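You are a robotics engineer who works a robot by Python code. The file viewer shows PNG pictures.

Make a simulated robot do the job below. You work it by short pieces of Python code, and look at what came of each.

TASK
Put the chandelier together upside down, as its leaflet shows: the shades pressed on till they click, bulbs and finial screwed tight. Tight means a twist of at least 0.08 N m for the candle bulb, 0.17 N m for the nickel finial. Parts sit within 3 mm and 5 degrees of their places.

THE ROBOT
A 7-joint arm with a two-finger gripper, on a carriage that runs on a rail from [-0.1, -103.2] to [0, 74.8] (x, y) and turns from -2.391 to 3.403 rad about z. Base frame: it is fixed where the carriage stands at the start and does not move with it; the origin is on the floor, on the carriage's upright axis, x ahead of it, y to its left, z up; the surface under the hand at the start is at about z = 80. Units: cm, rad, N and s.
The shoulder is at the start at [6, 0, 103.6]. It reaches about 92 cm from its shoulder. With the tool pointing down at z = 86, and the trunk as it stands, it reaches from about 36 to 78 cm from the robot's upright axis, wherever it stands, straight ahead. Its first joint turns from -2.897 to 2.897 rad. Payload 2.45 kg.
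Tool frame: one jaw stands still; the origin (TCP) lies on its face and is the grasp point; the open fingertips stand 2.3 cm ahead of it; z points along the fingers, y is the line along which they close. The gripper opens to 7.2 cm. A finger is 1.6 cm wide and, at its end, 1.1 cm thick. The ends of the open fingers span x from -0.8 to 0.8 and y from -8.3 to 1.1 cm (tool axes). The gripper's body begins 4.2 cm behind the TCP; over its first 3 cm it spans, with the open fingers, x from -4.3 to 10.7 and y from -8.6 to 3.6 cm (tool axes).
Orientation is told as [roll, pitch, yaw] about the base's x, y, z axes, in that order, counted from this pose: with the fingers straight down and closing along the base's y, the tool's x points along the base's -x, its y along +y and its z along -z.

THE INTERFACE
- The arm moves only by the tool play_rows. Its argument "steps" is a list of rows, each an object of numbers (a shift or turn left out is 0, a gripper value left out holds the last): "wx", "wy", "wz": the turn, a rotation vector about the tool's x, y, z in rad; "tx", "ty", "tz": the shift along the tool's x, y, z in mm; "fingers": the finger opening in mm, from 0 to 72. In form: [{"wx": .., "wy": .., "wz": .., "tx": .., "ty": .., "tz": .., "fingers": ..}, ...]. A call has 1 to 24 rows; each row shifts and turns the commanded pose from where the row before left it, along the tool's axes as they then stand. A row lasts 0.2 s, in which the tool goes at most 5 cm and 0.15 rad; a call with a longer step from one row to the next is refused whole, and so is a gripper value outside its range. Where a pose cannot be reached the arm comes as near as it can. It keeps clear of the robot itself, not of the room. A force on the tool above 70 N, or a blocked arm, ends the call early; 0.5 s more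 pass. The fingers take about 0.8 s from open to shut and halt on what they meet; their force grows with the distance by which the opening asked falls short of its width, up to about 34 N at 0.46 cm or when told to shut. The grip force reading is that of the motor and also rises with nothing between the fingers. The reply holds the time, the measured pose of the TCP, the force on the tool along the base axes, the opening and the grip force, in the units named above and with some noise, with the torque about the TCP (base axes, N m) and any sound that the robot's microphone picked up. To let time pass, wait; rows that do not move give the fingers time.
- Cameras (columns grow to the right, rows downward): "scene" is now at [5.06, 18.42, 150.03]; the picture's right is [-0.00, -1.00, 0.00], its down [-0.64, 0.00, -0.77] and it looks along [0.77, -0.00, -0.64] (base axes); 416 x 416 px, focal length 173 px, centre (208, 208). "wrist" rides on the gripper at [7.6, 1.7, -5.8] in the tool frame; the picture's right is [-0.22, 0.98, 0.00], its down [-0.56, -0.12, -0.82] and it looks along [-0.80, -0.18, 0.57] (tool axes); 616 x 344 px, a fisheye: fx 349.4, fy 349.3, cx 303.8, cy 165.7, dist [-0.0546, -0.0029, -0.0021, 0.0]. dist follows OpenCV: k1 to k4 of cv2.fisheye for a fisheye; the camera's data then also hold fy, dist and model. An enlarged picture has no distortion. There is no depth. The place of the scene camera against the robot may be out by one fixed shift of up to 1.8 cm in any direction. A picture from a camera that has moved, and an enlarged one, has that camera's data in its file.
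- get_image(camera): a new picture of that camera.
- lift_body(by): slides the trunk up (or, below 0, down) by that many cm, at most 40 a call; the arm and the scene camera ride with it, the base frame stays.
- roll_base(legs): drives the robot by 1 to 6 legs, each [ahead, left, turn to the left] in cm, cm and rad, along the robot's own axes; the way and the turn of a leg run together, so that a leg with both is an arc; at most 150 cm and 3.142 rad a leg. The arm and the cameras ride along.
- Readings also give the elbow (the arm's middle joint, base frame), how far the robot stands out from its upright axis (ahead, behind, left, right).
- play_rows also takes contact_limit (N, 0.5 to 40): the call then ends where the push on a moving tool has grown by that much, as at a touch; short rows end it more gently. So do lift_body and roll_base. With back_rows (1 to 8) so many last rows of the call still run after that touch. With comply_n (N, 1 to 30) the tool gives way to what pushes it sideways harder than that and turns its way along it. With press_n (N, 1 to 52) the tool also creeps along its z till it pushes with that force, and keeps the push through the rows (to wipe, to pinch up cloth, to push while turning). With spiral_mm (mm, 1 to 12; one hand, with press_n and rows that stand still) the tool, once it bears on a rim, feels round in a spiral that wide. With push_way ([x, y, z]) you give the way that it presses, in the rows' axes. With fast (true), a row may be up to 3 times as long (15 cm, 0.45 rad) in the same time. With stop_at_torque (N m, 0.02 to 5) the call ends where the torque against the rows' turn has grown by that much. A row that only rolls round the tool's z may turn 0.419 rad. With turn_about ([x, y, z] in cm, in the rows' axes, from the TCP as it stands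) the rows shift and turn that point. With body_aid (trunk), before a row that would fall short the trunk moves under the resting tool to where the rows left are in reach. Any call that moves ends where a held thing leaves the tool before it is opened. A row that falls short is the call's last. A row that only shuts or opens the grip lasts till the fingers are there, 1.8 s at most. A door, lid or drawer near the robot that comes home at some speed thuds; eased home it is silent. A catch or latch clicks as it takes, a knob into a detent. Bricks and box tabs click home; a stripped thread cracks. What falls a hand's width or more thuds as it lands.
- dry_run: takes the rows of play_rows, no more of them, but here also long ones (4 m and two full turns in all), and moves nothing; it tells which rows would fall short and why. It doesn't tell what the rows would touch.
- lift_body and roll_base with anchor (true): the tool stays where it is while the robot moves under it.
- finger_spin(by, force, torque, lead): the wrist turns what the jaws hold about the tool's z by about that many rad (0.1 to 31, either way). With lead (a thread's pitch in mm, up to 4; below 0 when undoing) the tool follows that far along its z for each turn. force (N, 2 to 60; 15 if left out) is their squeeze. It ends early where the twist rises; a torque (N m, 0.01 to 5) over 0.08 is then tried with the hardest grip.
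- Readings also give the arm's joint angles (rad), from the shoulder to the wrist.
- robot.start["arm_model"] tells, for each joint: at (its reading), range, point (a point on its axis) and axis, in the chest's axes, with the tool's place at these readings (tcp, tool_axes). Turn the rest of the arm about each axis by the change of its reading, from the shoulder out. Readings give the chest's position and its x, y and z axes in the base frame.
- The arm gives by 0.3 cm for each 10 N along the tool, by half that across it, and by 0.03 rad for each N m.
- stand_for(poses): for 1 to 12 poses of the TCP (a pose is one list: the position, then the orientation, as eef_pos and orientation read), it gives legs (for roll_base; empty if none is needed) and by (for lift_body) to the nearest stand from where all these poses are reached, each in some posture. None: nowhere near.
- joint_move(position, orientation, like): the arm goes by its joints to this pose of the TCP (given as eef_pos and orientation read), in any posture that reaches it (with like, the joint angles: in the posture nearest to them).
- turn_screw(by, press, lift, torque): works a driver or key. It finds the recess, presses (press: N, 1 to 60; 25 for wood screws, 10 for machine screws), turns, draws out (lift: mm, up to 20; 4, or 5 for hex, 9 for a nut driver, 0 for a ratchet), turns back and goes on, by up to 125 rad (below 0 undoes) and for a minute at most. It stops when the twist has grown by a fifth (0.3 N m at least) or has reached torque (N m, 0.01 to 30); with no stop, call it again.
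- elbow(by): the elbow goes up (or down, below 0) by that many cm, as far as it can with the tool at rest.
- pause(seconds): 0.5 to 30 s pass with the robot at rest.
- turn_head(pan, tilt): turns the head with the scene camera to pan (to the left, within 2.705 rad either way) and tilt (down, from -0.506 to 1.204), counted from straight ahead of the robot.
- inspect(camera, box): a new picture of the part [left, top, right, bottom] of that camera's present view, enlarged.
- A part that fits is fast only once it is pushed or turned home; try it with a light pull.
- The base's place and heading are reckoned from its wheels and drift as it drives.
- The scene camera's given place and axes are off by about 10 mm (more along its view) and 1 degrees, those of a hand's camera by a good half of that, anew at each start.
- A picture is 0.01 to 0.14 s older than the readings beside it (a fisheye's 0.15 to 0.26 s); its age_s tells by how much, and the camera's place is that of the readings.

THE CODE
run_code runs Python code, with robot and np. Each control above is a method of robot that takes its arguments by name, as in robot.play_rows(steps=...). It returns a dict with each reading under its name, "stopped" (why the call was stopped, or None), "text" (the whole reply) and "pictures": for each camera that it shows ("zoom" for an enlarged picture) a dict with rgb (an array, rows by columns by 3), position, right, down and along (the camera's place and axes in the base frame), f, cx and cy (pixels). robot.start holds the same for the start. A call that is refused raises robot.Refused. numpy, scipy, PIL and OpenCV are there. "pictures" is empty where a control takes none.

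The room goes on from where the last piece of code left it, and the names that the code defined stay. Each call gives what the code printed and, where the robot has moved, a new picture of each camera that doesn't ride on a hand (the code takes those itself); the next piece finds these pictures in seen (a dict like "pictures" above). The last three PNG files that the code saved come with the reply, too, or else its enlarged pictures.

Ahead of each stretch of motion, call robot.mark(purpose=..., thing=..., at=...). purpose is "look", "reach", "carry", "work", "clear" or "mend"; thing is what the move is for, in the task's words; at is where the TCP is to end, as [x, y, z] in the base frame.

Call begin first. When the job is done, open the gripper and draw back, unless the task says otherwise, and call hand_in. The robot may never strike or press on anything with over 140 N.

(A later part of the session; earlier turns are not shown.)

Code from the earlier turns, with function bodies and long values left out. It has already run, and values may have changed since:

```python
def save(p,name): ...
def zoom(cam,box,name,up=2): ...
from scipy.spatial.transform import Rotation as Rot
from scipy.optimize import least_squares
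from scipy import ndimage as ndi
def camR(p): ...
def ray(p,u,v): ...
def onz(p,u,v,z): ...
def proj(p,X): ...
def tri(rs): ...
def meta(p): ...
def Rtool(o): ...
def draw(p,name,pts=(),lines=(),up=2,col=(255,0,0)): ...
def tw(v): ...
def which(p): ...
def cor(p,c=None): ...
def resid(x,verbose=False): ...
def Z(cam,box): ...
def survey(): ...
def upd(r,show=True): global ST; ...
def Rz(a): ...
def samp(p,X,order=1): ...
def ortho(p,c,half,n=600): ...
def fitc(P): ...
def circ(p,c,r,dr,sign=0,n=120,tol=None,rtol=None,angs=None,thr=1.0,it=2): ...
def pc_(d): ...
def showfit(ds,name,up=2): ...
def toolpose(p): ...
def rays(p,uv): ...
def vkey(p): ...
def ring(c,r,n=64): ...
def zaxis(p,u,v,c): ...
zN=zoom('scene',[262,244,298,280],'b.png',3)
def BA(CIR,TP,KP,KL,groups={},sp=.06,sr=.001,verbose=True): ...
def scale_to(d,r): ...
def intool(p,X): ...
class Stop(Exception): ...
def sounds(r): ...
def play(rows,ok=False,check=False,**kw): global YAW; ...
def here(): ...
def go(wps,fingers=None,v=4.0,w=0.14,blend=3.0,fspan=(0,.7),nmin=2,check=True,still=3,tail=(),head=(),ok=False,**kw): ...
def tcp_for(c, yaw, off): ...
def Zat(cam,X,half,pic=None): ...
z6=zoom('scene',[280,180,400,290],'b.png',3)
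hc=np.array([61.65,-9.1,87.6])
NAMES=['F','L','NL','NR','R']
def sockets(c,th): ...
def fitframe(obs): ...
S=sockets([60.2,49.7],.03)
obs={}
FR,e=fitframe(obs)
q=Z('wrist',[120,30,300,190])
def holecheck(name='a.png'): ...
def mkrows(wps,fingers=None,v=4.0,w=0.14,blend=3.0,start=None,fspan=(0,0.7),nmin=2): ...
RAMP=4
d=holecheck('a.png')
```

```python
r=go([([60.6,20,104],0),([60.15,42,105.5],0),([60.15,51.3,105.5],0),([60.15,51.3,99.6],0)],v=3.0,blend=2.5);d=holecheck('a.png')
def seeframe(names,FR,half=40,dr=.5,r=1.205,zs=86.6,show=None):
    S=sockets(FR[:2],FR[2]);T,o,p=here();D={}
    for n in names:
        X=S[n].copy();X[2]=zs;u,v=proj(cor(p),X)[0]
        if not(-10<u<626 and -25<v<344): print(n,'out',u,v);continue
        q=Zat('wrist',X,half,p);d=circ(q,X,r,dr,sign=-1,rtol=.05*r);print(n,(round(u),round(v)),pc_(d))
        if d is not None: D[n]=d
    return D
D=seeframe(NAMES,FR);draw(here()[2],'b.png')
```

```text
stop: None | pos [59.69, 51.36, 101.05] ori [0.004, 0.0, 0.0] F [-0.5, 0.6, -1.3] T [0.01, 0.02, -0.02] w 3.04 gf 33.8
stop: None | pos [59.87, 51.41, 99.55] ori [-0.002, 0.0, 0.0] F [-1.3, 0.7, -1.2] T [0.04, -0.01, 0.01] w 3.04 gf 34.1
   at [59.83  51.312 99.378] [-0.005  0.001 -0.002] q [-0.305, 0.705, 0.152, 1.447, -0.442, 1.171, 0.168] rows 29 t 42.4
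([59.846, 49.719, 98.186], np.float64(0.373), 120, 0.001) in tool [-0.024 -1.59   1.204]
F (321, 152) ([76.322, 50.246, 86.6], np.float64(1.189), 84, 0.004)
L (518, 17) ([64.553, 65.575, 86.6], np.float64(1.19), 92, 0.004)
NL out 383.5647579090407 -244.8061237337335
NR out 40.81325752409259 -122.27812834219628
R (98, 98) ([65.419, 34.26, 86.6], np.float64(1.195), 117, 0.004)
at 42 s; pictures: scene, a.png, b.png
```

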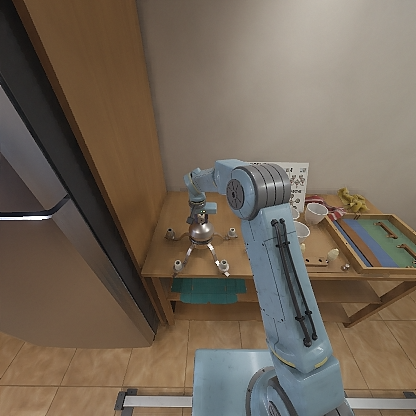

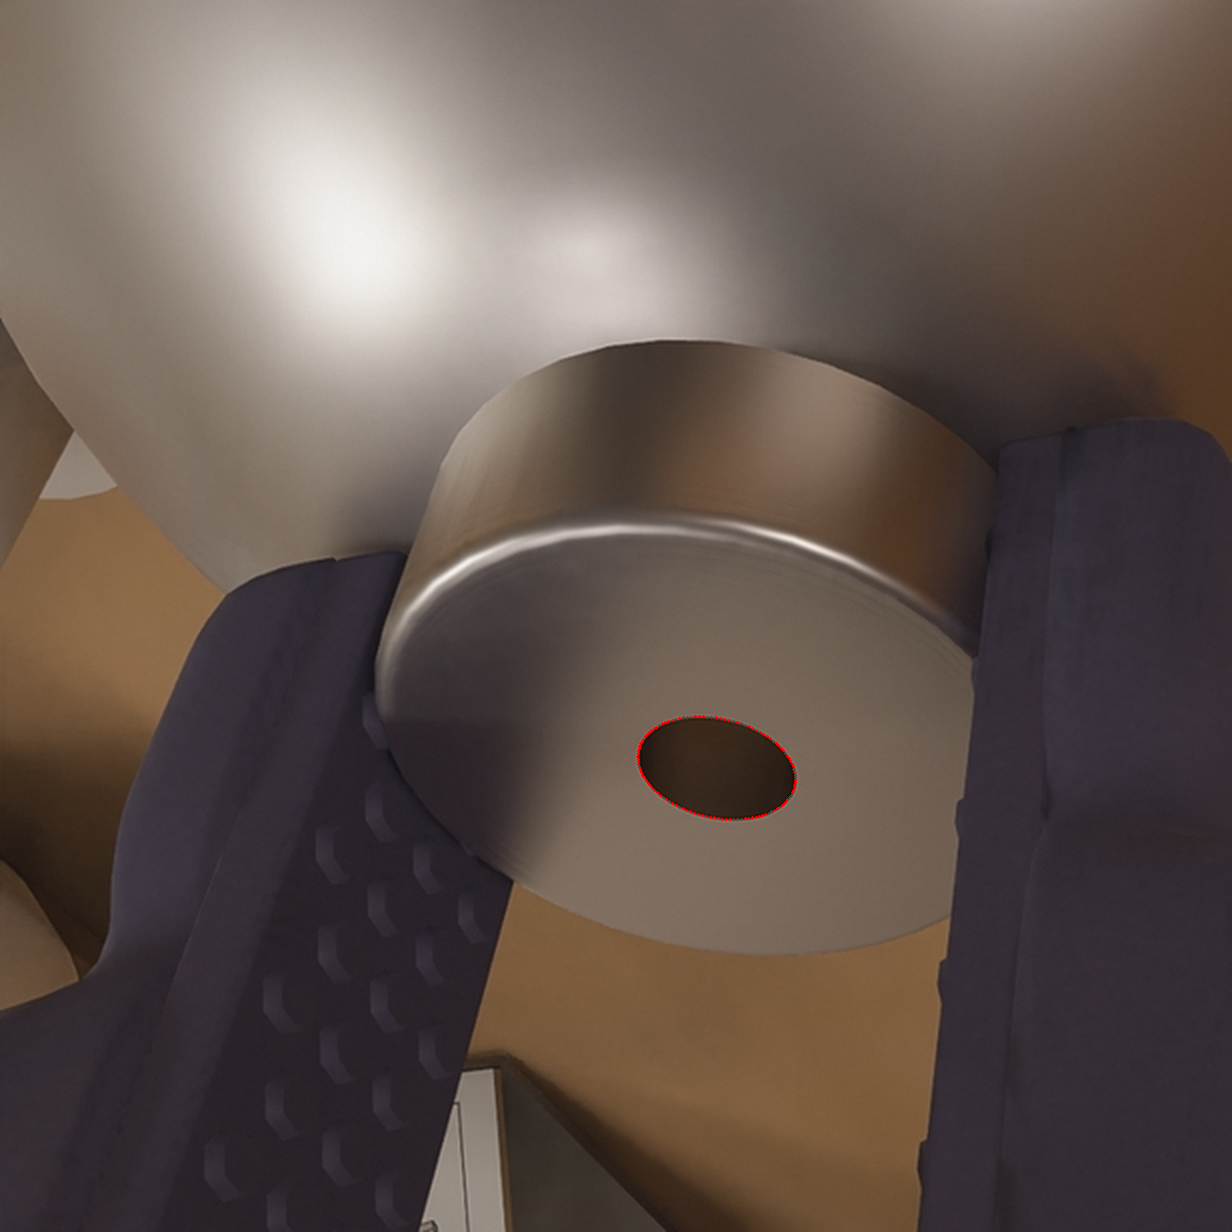

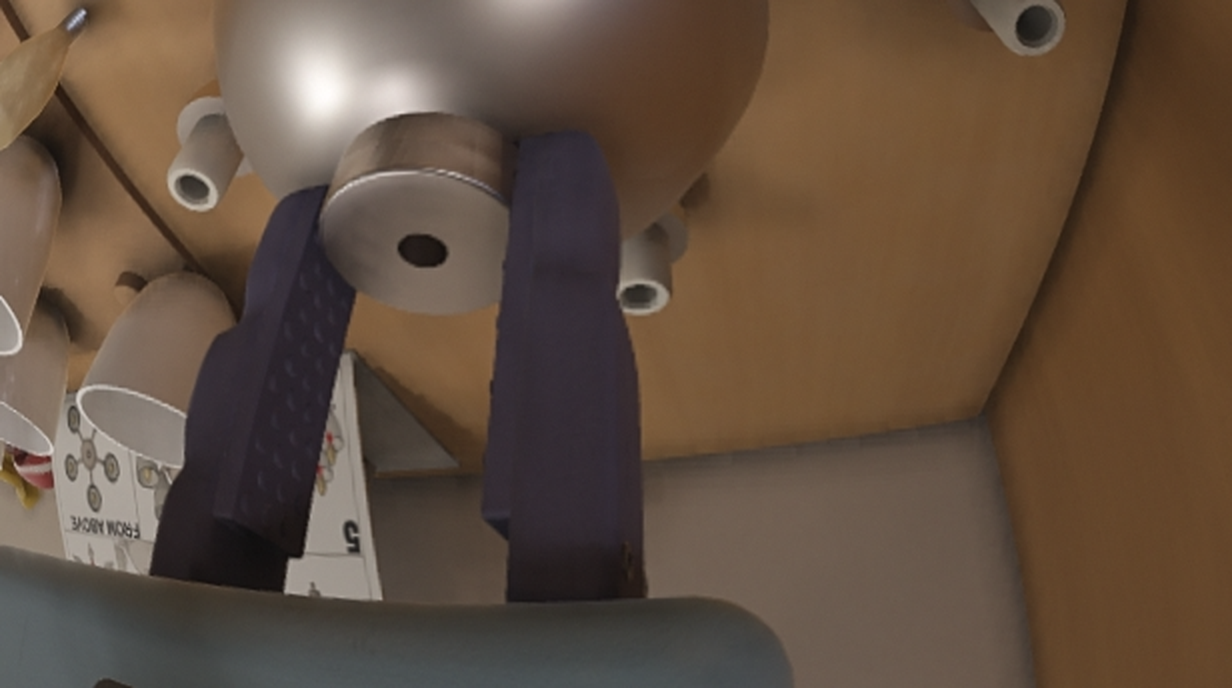

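```python
def framefit(D,FR,zr={},st=.002,vb=True):
    # D: name->circle dict (socket tops, or shade rims by zr[name]=(z,r)); returns function local->world
    def Tm(x):
        R=Rot.from_euler('xyz',[x[4],x[5],0]).as_matrix()@Rz(x[2]);return R,np.array([x[0],x[1],86.6+x[3]])
    def res(x):
        R,t=Tm(x);r=[]
        for n,d in D.items():
            z,rad=zr.get(n,(86.6,None));c=sockets([0,0],0)[n.split('_')[0]];c[2]=z-86.6
            o,Dd=rays(cor(d['p']),d['uv']);o=R.T@(o-t);Dd=Dd@R;P=o+Dd*((c[2]-o[2])/Dd[:,2])[:,None]
            r+=list((np.linalg.norm(P[:,:2]-c[:2],axis=1)-(x[6] if rad is None else rad))/.05)
        return np.r_[r,x[4]/st,x[5]/st,x[3]/.15,(x[6]-RS)/SRS]
    s=least_squares(res,[*FR,0,0,0,1.2],x_scale='jac');R,t=Tm(s.x)
    if vb: print('frame',s.x.round(4).tolist(),'rms',(s.fun[:-4].std()*.05).round(4))
    return s.x,(lambda v:t+R@(np.array(v,float)-[0,0,86.6]))
RS=1.195;SRS=.02
for st in (.0001,.002,.02):
    x,Wf=framefit(D,FR,st=st);print('rod tip in tool',intool(d['p'],Wf([0,0,96])))
zz=zoom('scene',[170,195,240,265],'a.png',3)
```

```text
frame [59.9049, 49.7697, 0.0278, -0.0409, -0.0, 0.0001, 1.1944] rms 0.0138
rod tip in tool [-0.083 -1.525  3.426]
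frame [59.9127, 49.7844, 0.027, -0.0263, -0.001, 0.0023, 1.1959] rms 0.0039
rod tip in tool [-0.111 -1.501  3.411]
frame [59.9135, 49.787, 0.0269, -0.0255, -0.0012, 0.0025, 1.196] rms 0.0038
rod tip in tool [-0.114 -1.497  3.41 ]
at 42 s; pictures: a.png
```

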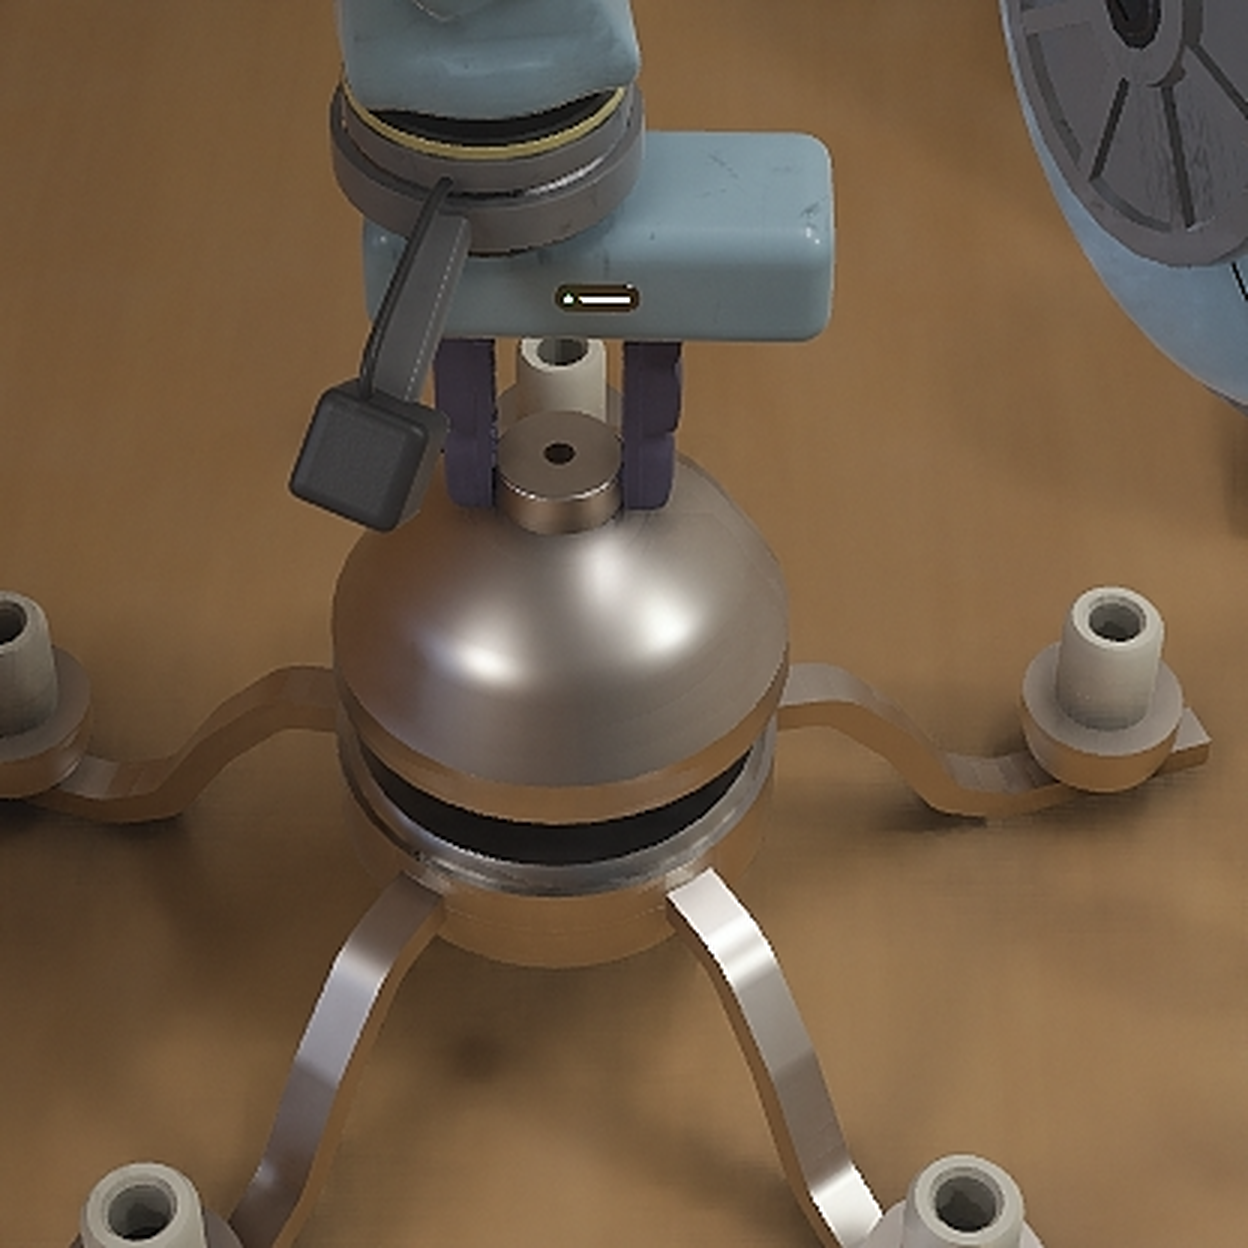

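```python
RS=1.196;SRS=.003
r=play([dict(tx=-.9,ty=.9,tz=2,wx=-.003)]+[dict(tz=3)]*8+[dict(tz=2)]*4+[{}]*3,ok=True,contact_limit=5)
T,o,p=here();print(T,o);q=zoom('wrist',[120,30,300,190],'a.png');zz=zoom('scene',[170,195,240,265],'b.png',3)
```

```text
stop: stopped in row 14: the force on the tool changed by as much as was asked; the commanded pose now lies on the row's line, as far along as the tool got | pos [59.92, 51.35, 96.41] ori [0.0, 0.0, 0.0] F [-0.6, -0.1, 0.6] T [0.11, -0.02, -0.05] w 3.04 gf 34.3
[59.926 51.475 96.49 ] [-0.002  0.    -0.002]
at 46 s; pictures: scene, a.png, b.png
```

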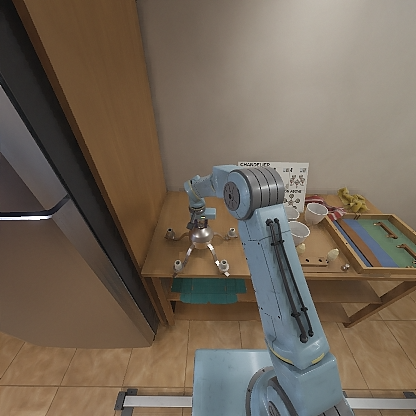

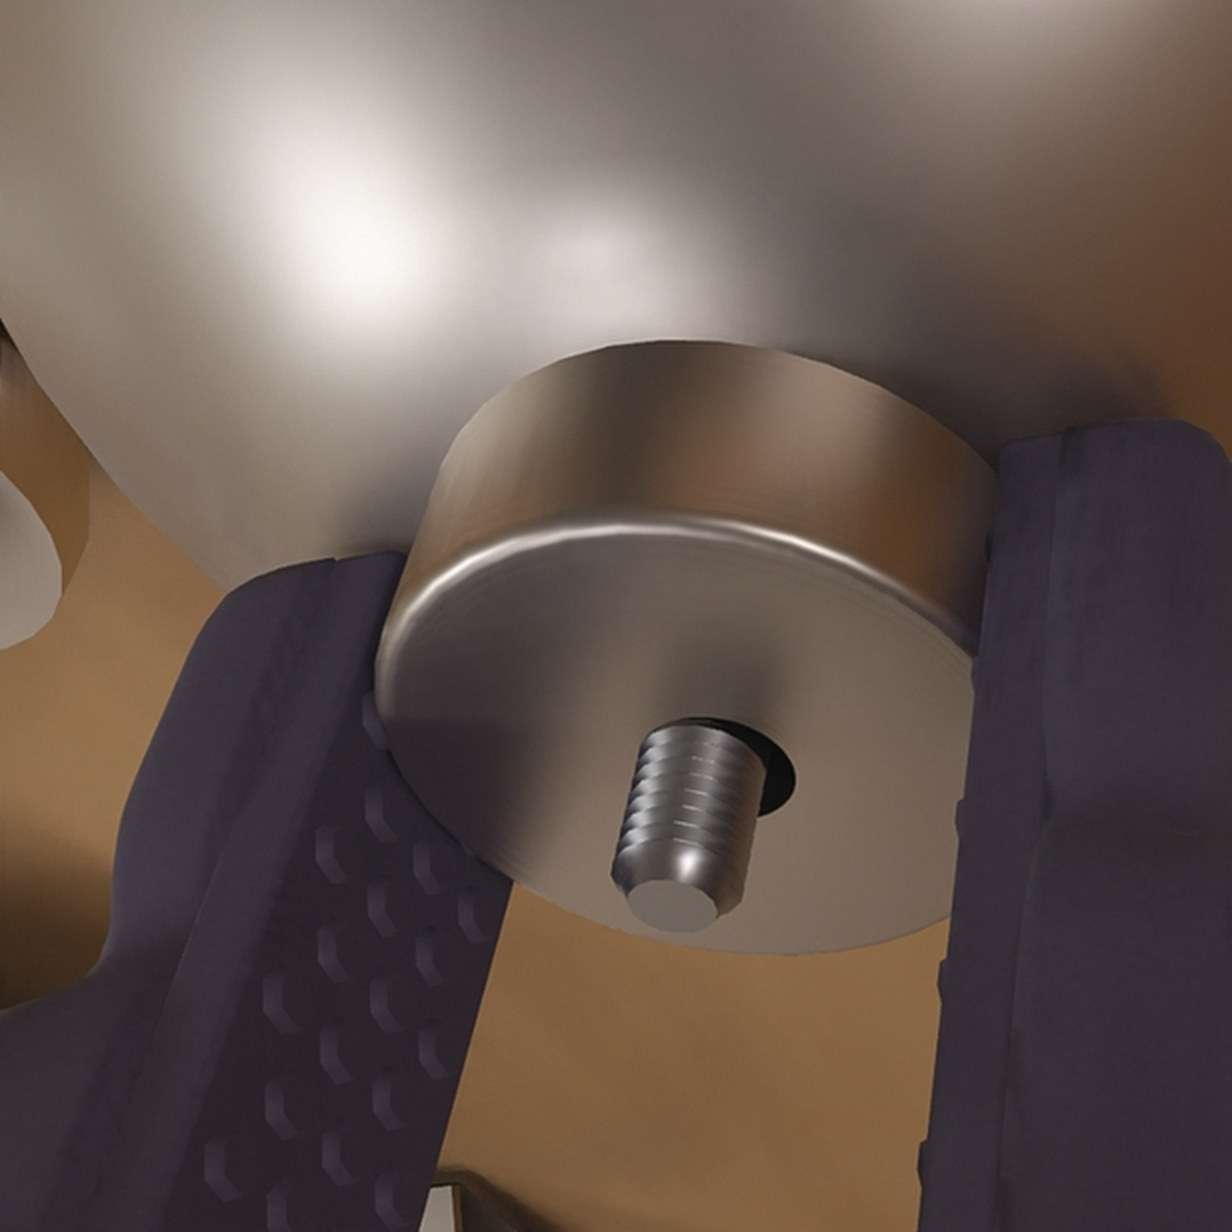

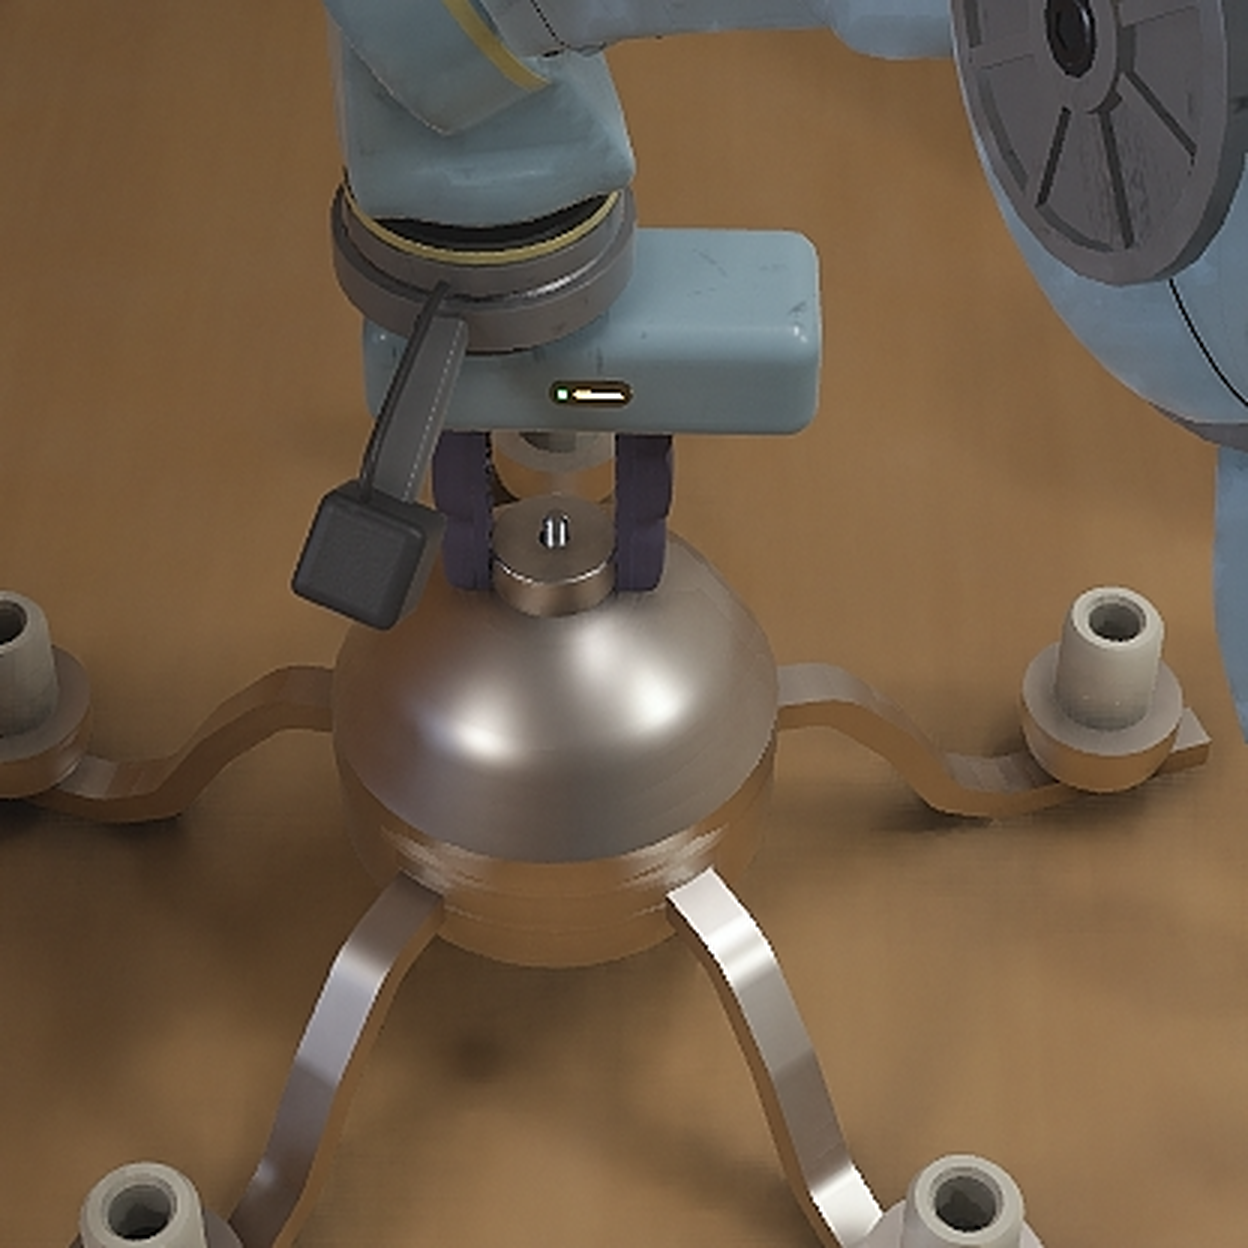

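```python
dr_=circ(q,onz(cor(q),673/2,906/2,96.05),.2,.08,sign=0,tol=.01);print('rod tip',pc_(dr_),intool(q,scale_to(dr_,.2)))
ft,e=tri([ray(cor(zN),699/3,700/3),ray(cor(z6),1095/3,931/3)]);print(ft,e)
x_,y_=ft[:2]
draw(cor(zN),'a.png',up=3,lines=[ring(ft,.75),ring([x_,y_,80.7],1.4),ring([x_,y_,82.6],1.4)])
print(onz(cor(zN),737/3,948/3,80.7),onz(cor(zN),724/3,975/3,80.0),'box',onz(cor(zN),1088/3,994/3,80),onz(cor(zN),1200/3,815/3,84.5))
```

```text
rod tip ([60.021, 49.748, 96.05], np.float64(0.204), 115, 0.003) [ 0.031 -1.643  0.33 ]
[ 48.34  -14.886  83.716] [0.03866104782514857, 0.03866104782513724]
[ 46.732 -15.747  80.7  ] [ 46.757 -15.8    80.   ] box [ 46.569 -20.425  80.   ] [ 46.406 -20.216  84.5  ]
at 46 s; pictures: a.png
```

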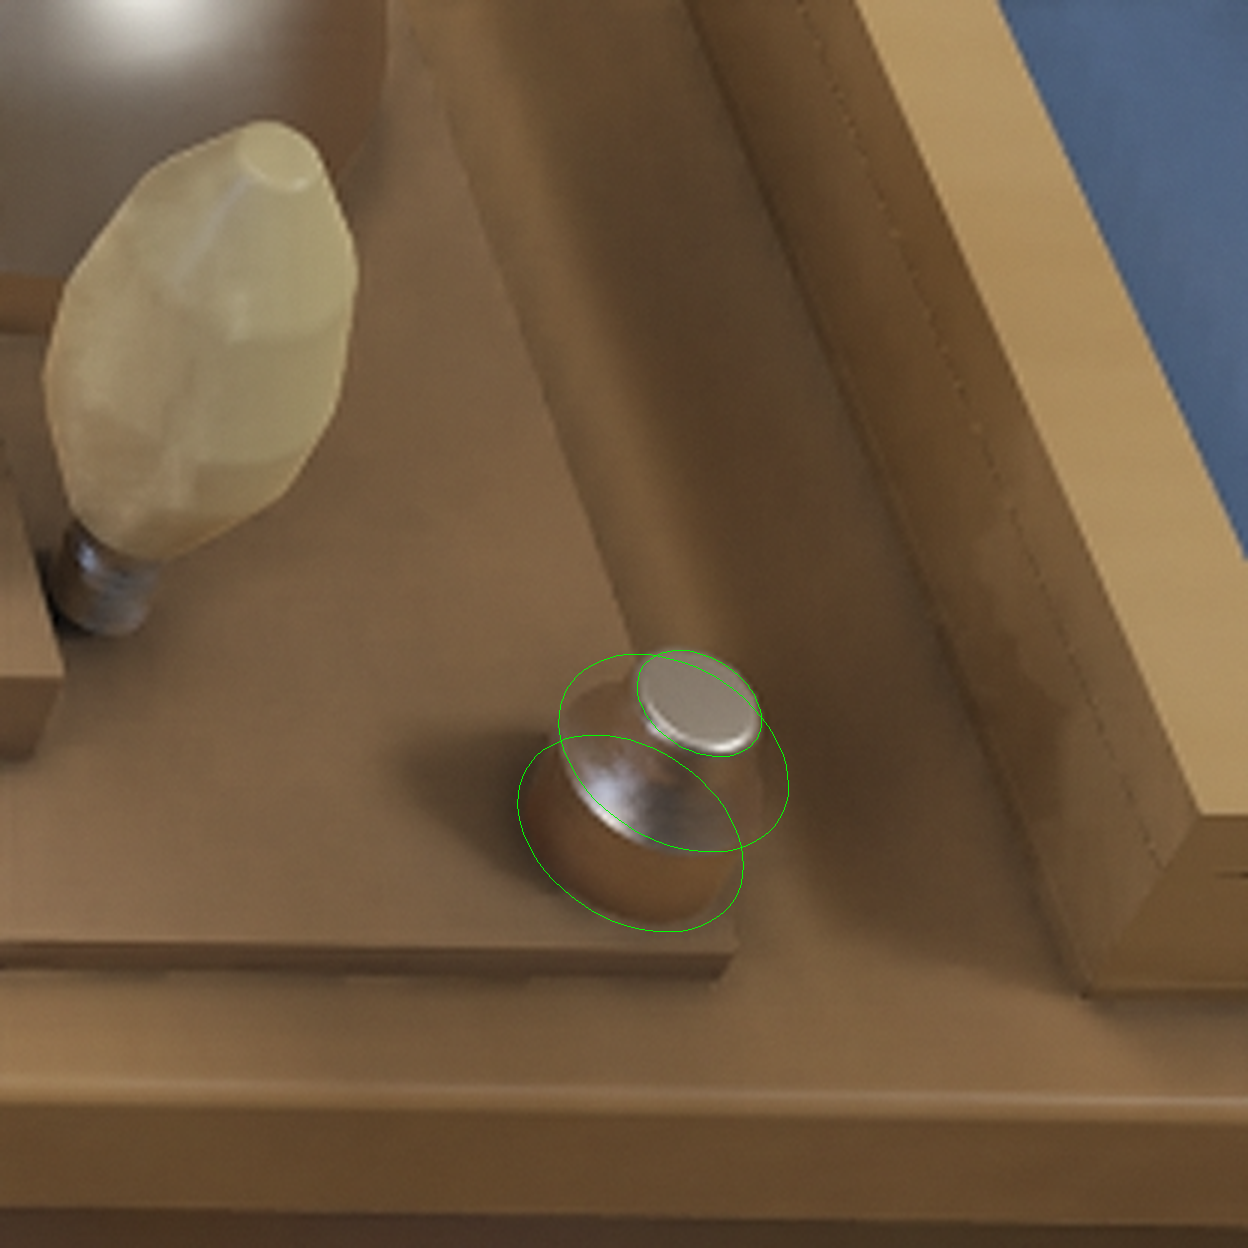

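```python
T,o,p=here();TDOME=T.copy()
robot.mark(purpose='clear',thing='dome cover',at=[60,51.7,101])
play([dict(fingers=40),dict(ty=2.5,tz=-2)])
RAMP=3;yw=1.4
G=tcp_for([48.36,-14.9,83.25],yw,[0,-1.5,0])
robot.mark(purpose='reach',thing='nickel finial',at=G.tolist())
r=go([([59.95,51.7,102.5],0),([53,10,100],1.0),(G+[0,0,14],yw),(G+[0,0,9],yw)],fingers=36,fspan=(.3,1),v=4.6,blend=2.5,still=2)
T,o,p=here();q=Zat('wrist',ft,60);d=circ(q,ft,.7,.4,sign=0,rtol=.1);print(pc_(d));showfit([d],'a.png');draw(p,'b.png');FIN0=d
zz=zoom('scene',[170,195,240,265],'c.png',3)
```

```text
stop: None | pos [59.94, 51.6, 96.7] ori [0.0, 0.0, 0.0] F [-0.8, -0.3, -0.2] T [0.0, 0.02, 0.02] w 4.07 gf 0.0
stop: None | pos [46.84, -14.67, 92.01] ori [0.002, -0.004, 1.399] F [0.8, 0.6, -0.5] T [-0.01, 0.02, -0.01] w 3.66 gf 0.0
   at [ 46.926 -14.609  92.124] [ 0.001 -0.003  1.399] q [1.037, 0.859, 0.375, 1.445, -0.642, 1.065, -2.244] rows 22 t 51.9
([48.26, -14.53, 83.716], np.float64(0.643), 109, 0.004)
at 52 s; pictures: scene, a.png, b.png, c.png
```

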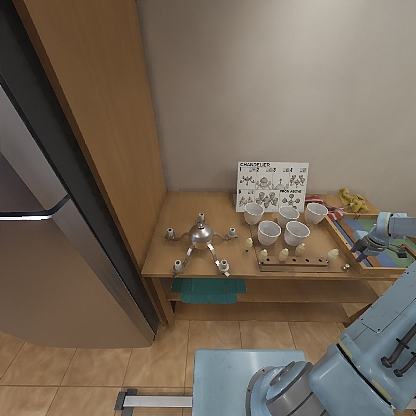

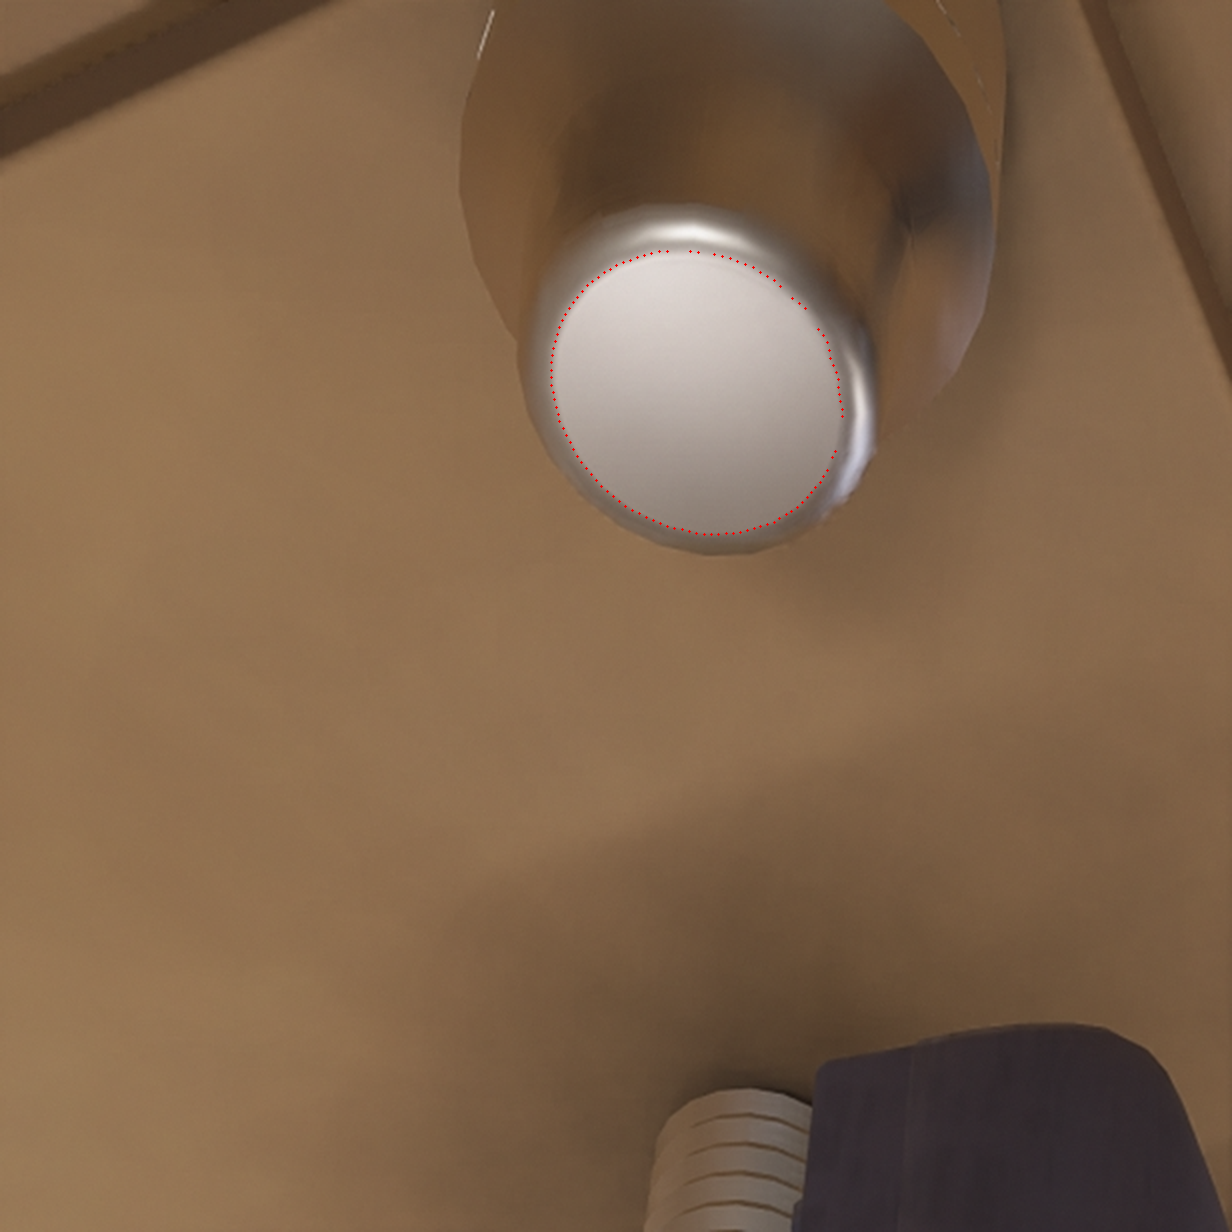

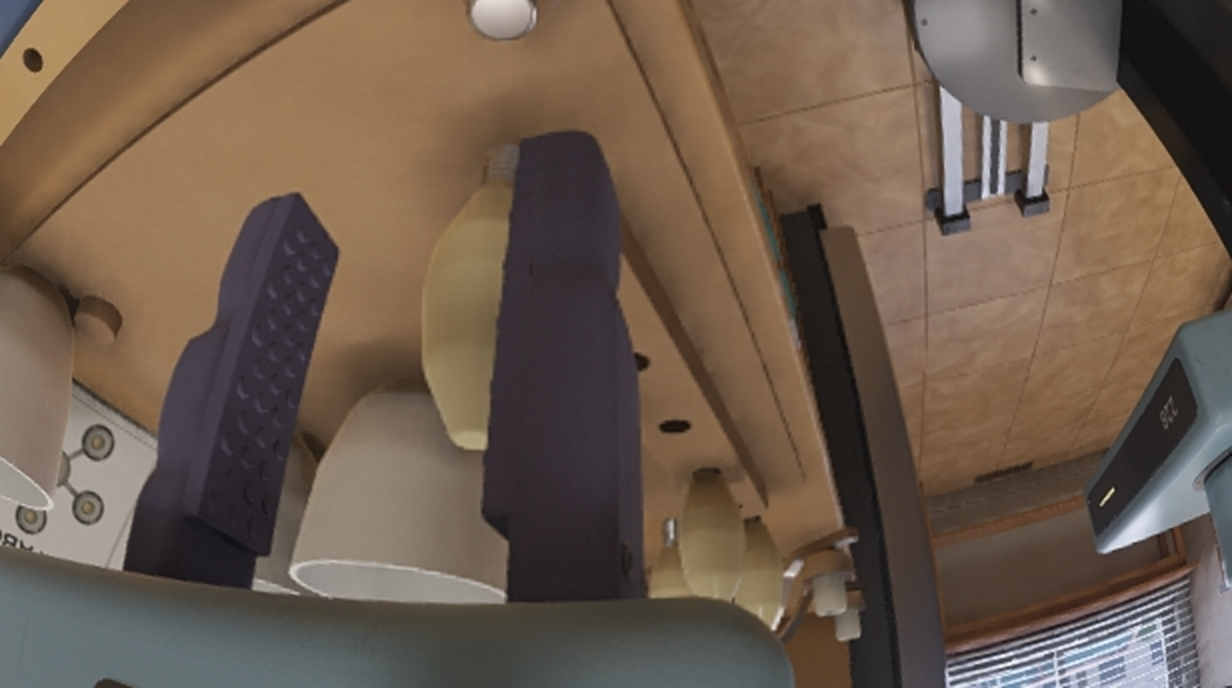

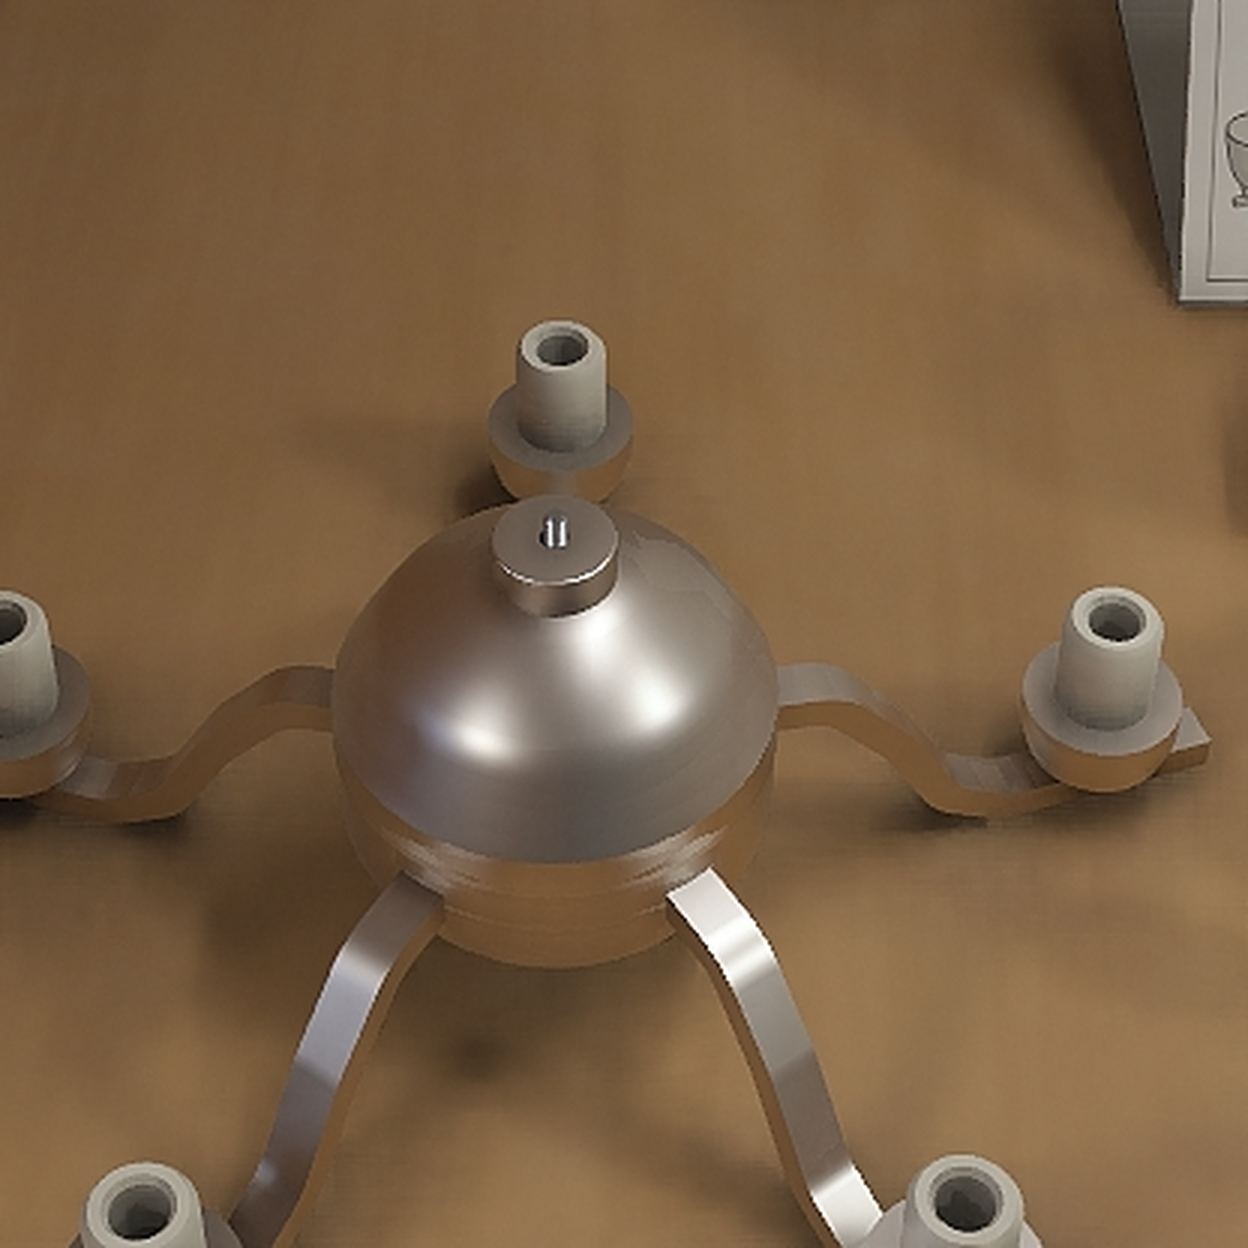

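```python
G=tcp_for([48.27,-14.58,83.35],yw,[0,-1.5,0])
r=go([(G,yw)],v=2.2)
T,o,p=here();q=Z('wrist',[140,30,300,190]);d=circ(q,[48.27,-14.55,83.716],.643,.35,sign=0,rtol=.04);print(pc_(d),intool(q,d['c']),intool(q,scale_to(d,.643)))
print(tri([ray(cor(e['p']),*proj(cor(e['p']),e['c'])[0]) for e in (d,FIN0)]))
c=d['c'];draw(cor(q),'a.png',lines=[ring(c,d['r']),ring(c-[0,0,3.0],1.27),ring(c-[0,0,1.6],1.27)])
```

```text
stop: None | pos [46.83, -14.31, 83.25] ori [0.002, -0.004, 1.399] F [0.1, 0.5, 0.1] T [-0.02, 0.01, 0.01] w 3.66 gf 0.1
   at [ 46.897 -14.305  83.46 ] [ 0.001 -0.004  1.399] q [1.016, 0.99, 0.337, 1.477, -0.644, 0.874, -2.142] rows 10 t 54.0
([48.546, -14.39, 83.716], np.float64(0.682), 32, 0.007) [-0.198 -1.639 -0.256] [ 0.179 -1.408 -0.537]
(array([ 48.196, -14.701,  84.012]), [0.05787178831757137, 0.05787178831756933])
at 54 s; pictures: scene, a.png
```

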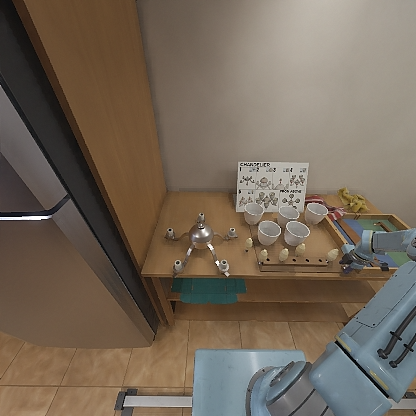

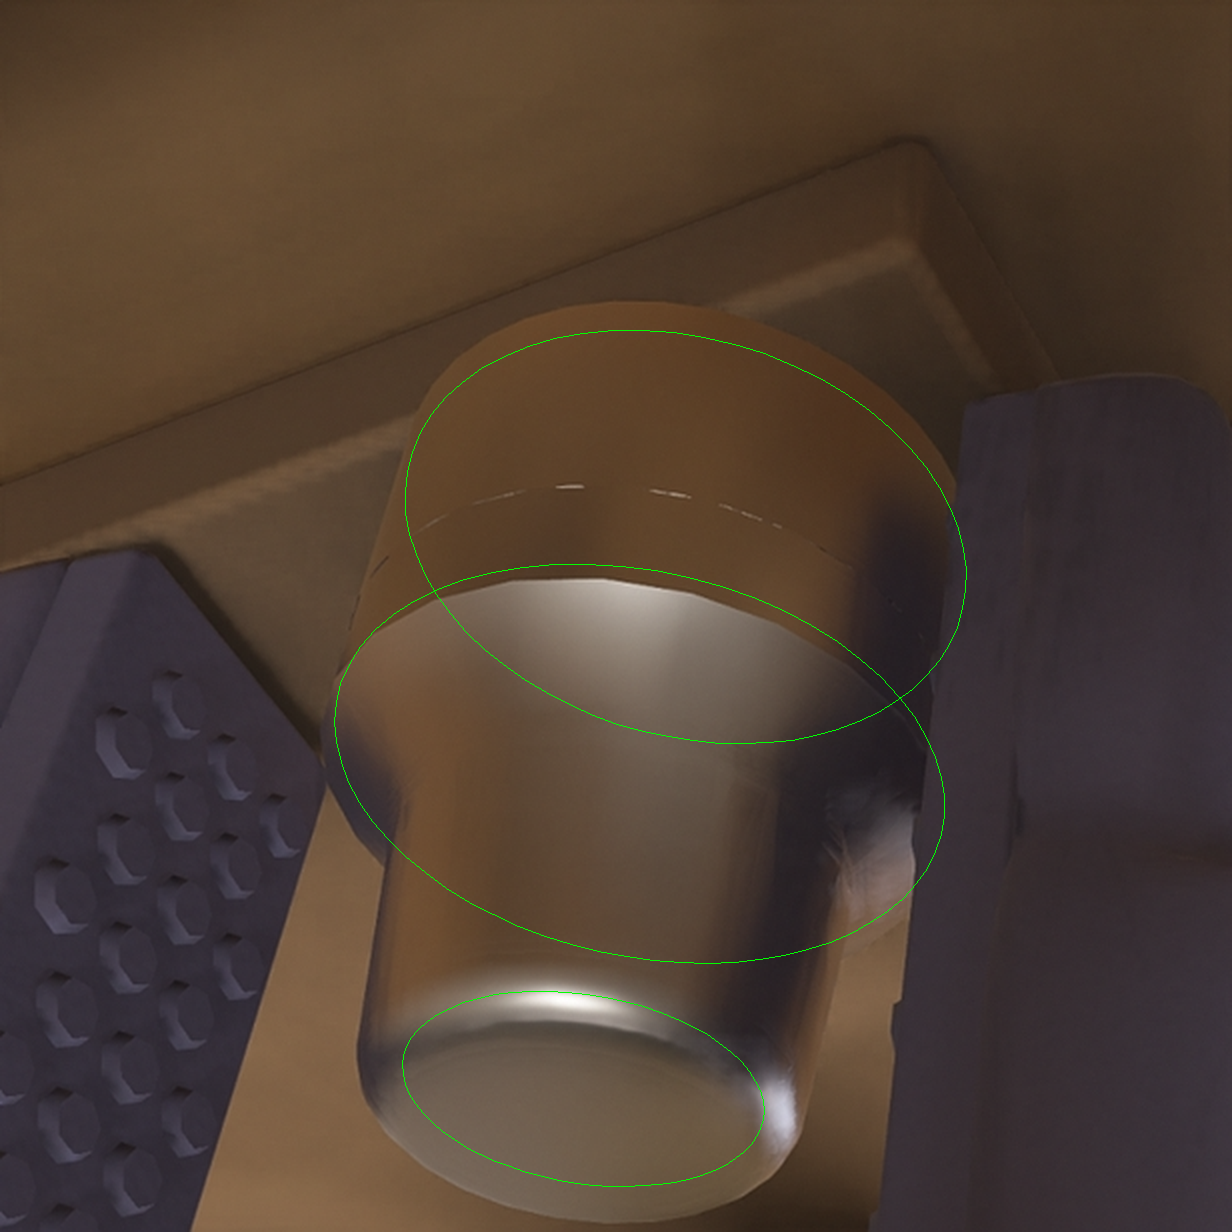

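```python
qF=q
X,e=tri([ray(cor(FIN0['p']),*proj(cor(FIN0['p']),FIN0['c'])[0]),ray(cor(q),579/2,1124/2)]);print(X,e,intool(q,X))
d=circ(q,X,.635,.1,sign=0,rtol=.04,thr=.3);print(pc_(d))
# base arc on tray, shoulder arc
a0=np.degrees(yw)+180
db=circ(q,[X[0],X[1],80.75],1.3,.2,sign=0,angs=(a0-80,a0+50),thr=.3);print('base',pc_(db),intool(q,db['c']))
dsh=circ(q,[X[0],X[1],82.45],1.3,.2,sign=0,angs=(a0-80,a0+50),thr=.3,tol=.02);print('shoulder',pc_(dsh),intool(q,dsh['c']))
showfit([d,db,dsh],'a.png')
def az(q,u,v):
    o,d=ray(cor(q),u,v);T,R=toolpose(q);d=R.T@d;return np.arctan2(-d[1],-d[0])
CAMT=intool(q,cor(q)['position']);print(CAMT)
aL=az(q,363/2,1000/2);aR=az(q,830/2,1000/2);bL=az(q,374/2,560/2);ph=(aL+aR)/2
print('dir',ph,'neck ratio',np.sin(aL-ph),'base ratio',np.sin(bL-ph))
for rr in (1.27,1.3,1.33):
    dd=rr/np.sin(bL-ph);print(rr,CAMT[:2]-dd*np.array([np.cos(ph),np.sin(ph)]),dd*np.sin(aL-ph))
```

```text
[ 48.127 -14.788  84.208] [0.05762028740063158, 0.057620287400652524] [ 0.263 -1.294 -0.749]
([48.171, -14.799, 84.208], np.float64(0.672), 91, 0.009)
base ([48.108, -14.539, 80.75], np.float64(1.403), 44, 0.008) [ 0.036 -1.235  2.709]
shoulder ([48.0, -15.022, 82.45], np.float64(1.157), 106, 0.009) [ 0.523 -1.21   1.007]
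[ 6.444  2.427 -5.207]
dir 0.5488329474882191 neck ratio 0.11243241811589437 base ratio 0.16675647020620318
1.27 [-0.054 -1.546] 0.856273647616908
1.3 [-0.207 -1.64 ] 0.8765005841747878
1.33 [-0.361 -1.734] 0.8967275207326675
at 54 s; pictures: a.png
```

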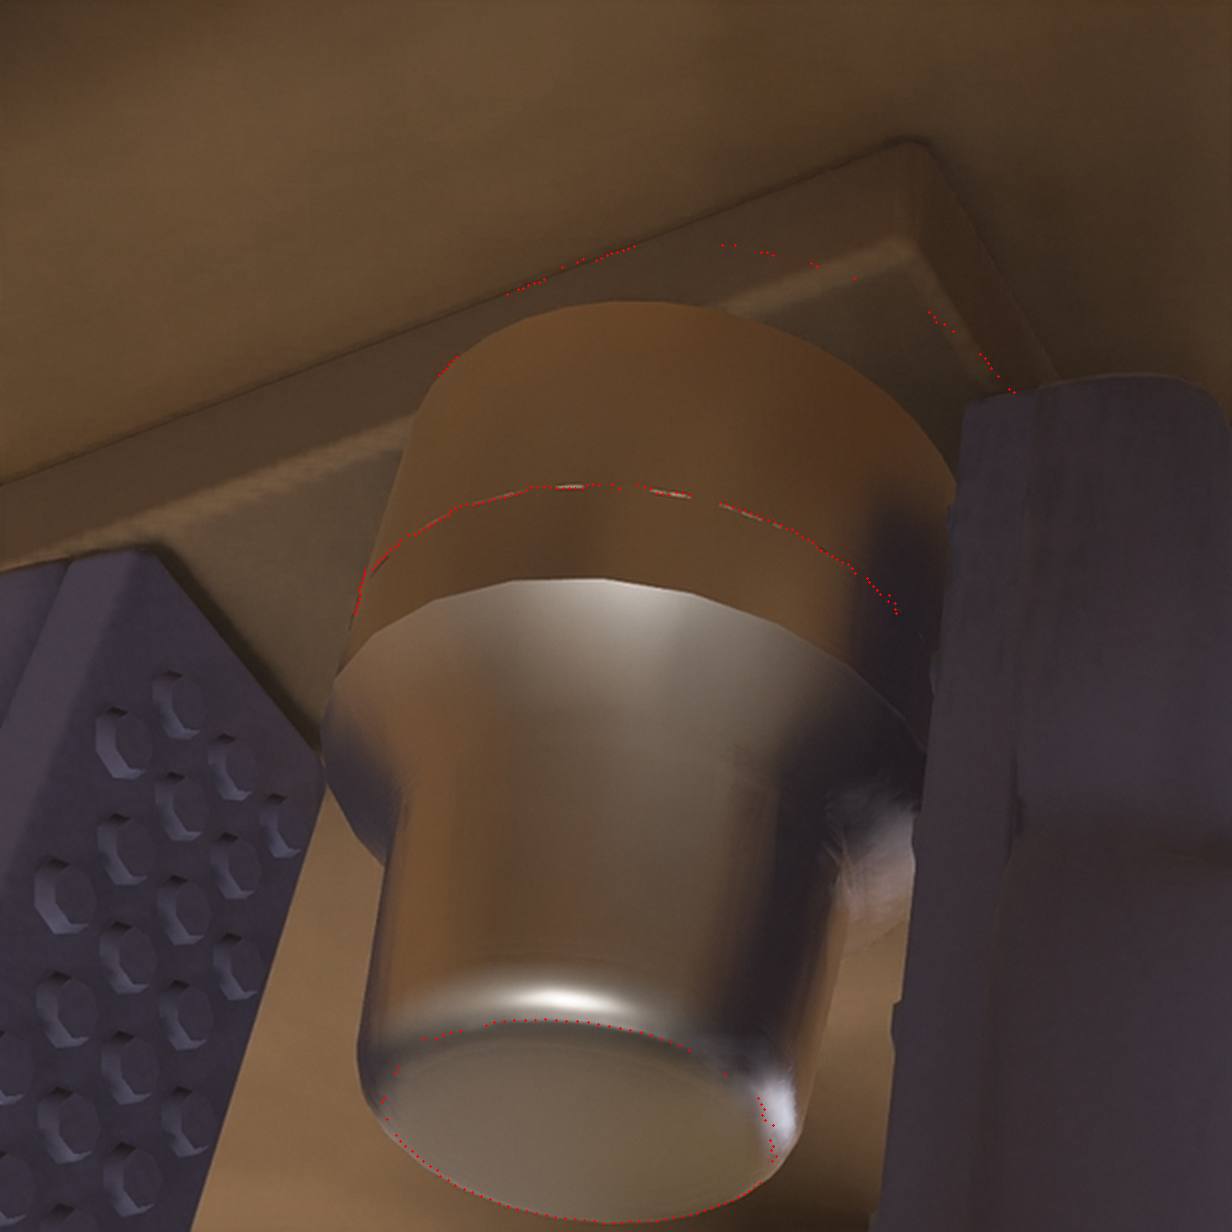

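```python
r=play([dict(ty=-1.5,fingers=29),dict(fingers=0),{}])
robot.mark(purpose='carry',thing='nickel finial',at=[58.7,50,98.5])
r=play([dict(tz=-1),dict(tz=-3),dict(tz=-4),{}])
q=zoom('wrist',[140,30,300,190],'a.png');qG=q
```

```text
stop: None | pos [47.0, -14.22, 83.21] ori [-0.001, 0.004, 1.398] F [0.9, 0.0, 0.4] T [0.01, 0.0, 0.0] w 2.4 gf 33.8
stop: None | pos [46.97, -14.3, 84.01] ori [0.001, 0.004, 1.398] F [0.5, -0.7, -0.5] T [0.02, 0.03, 0.0] w 2.4 gf 33.7
at 56 s; pictures: scene, a.png
```

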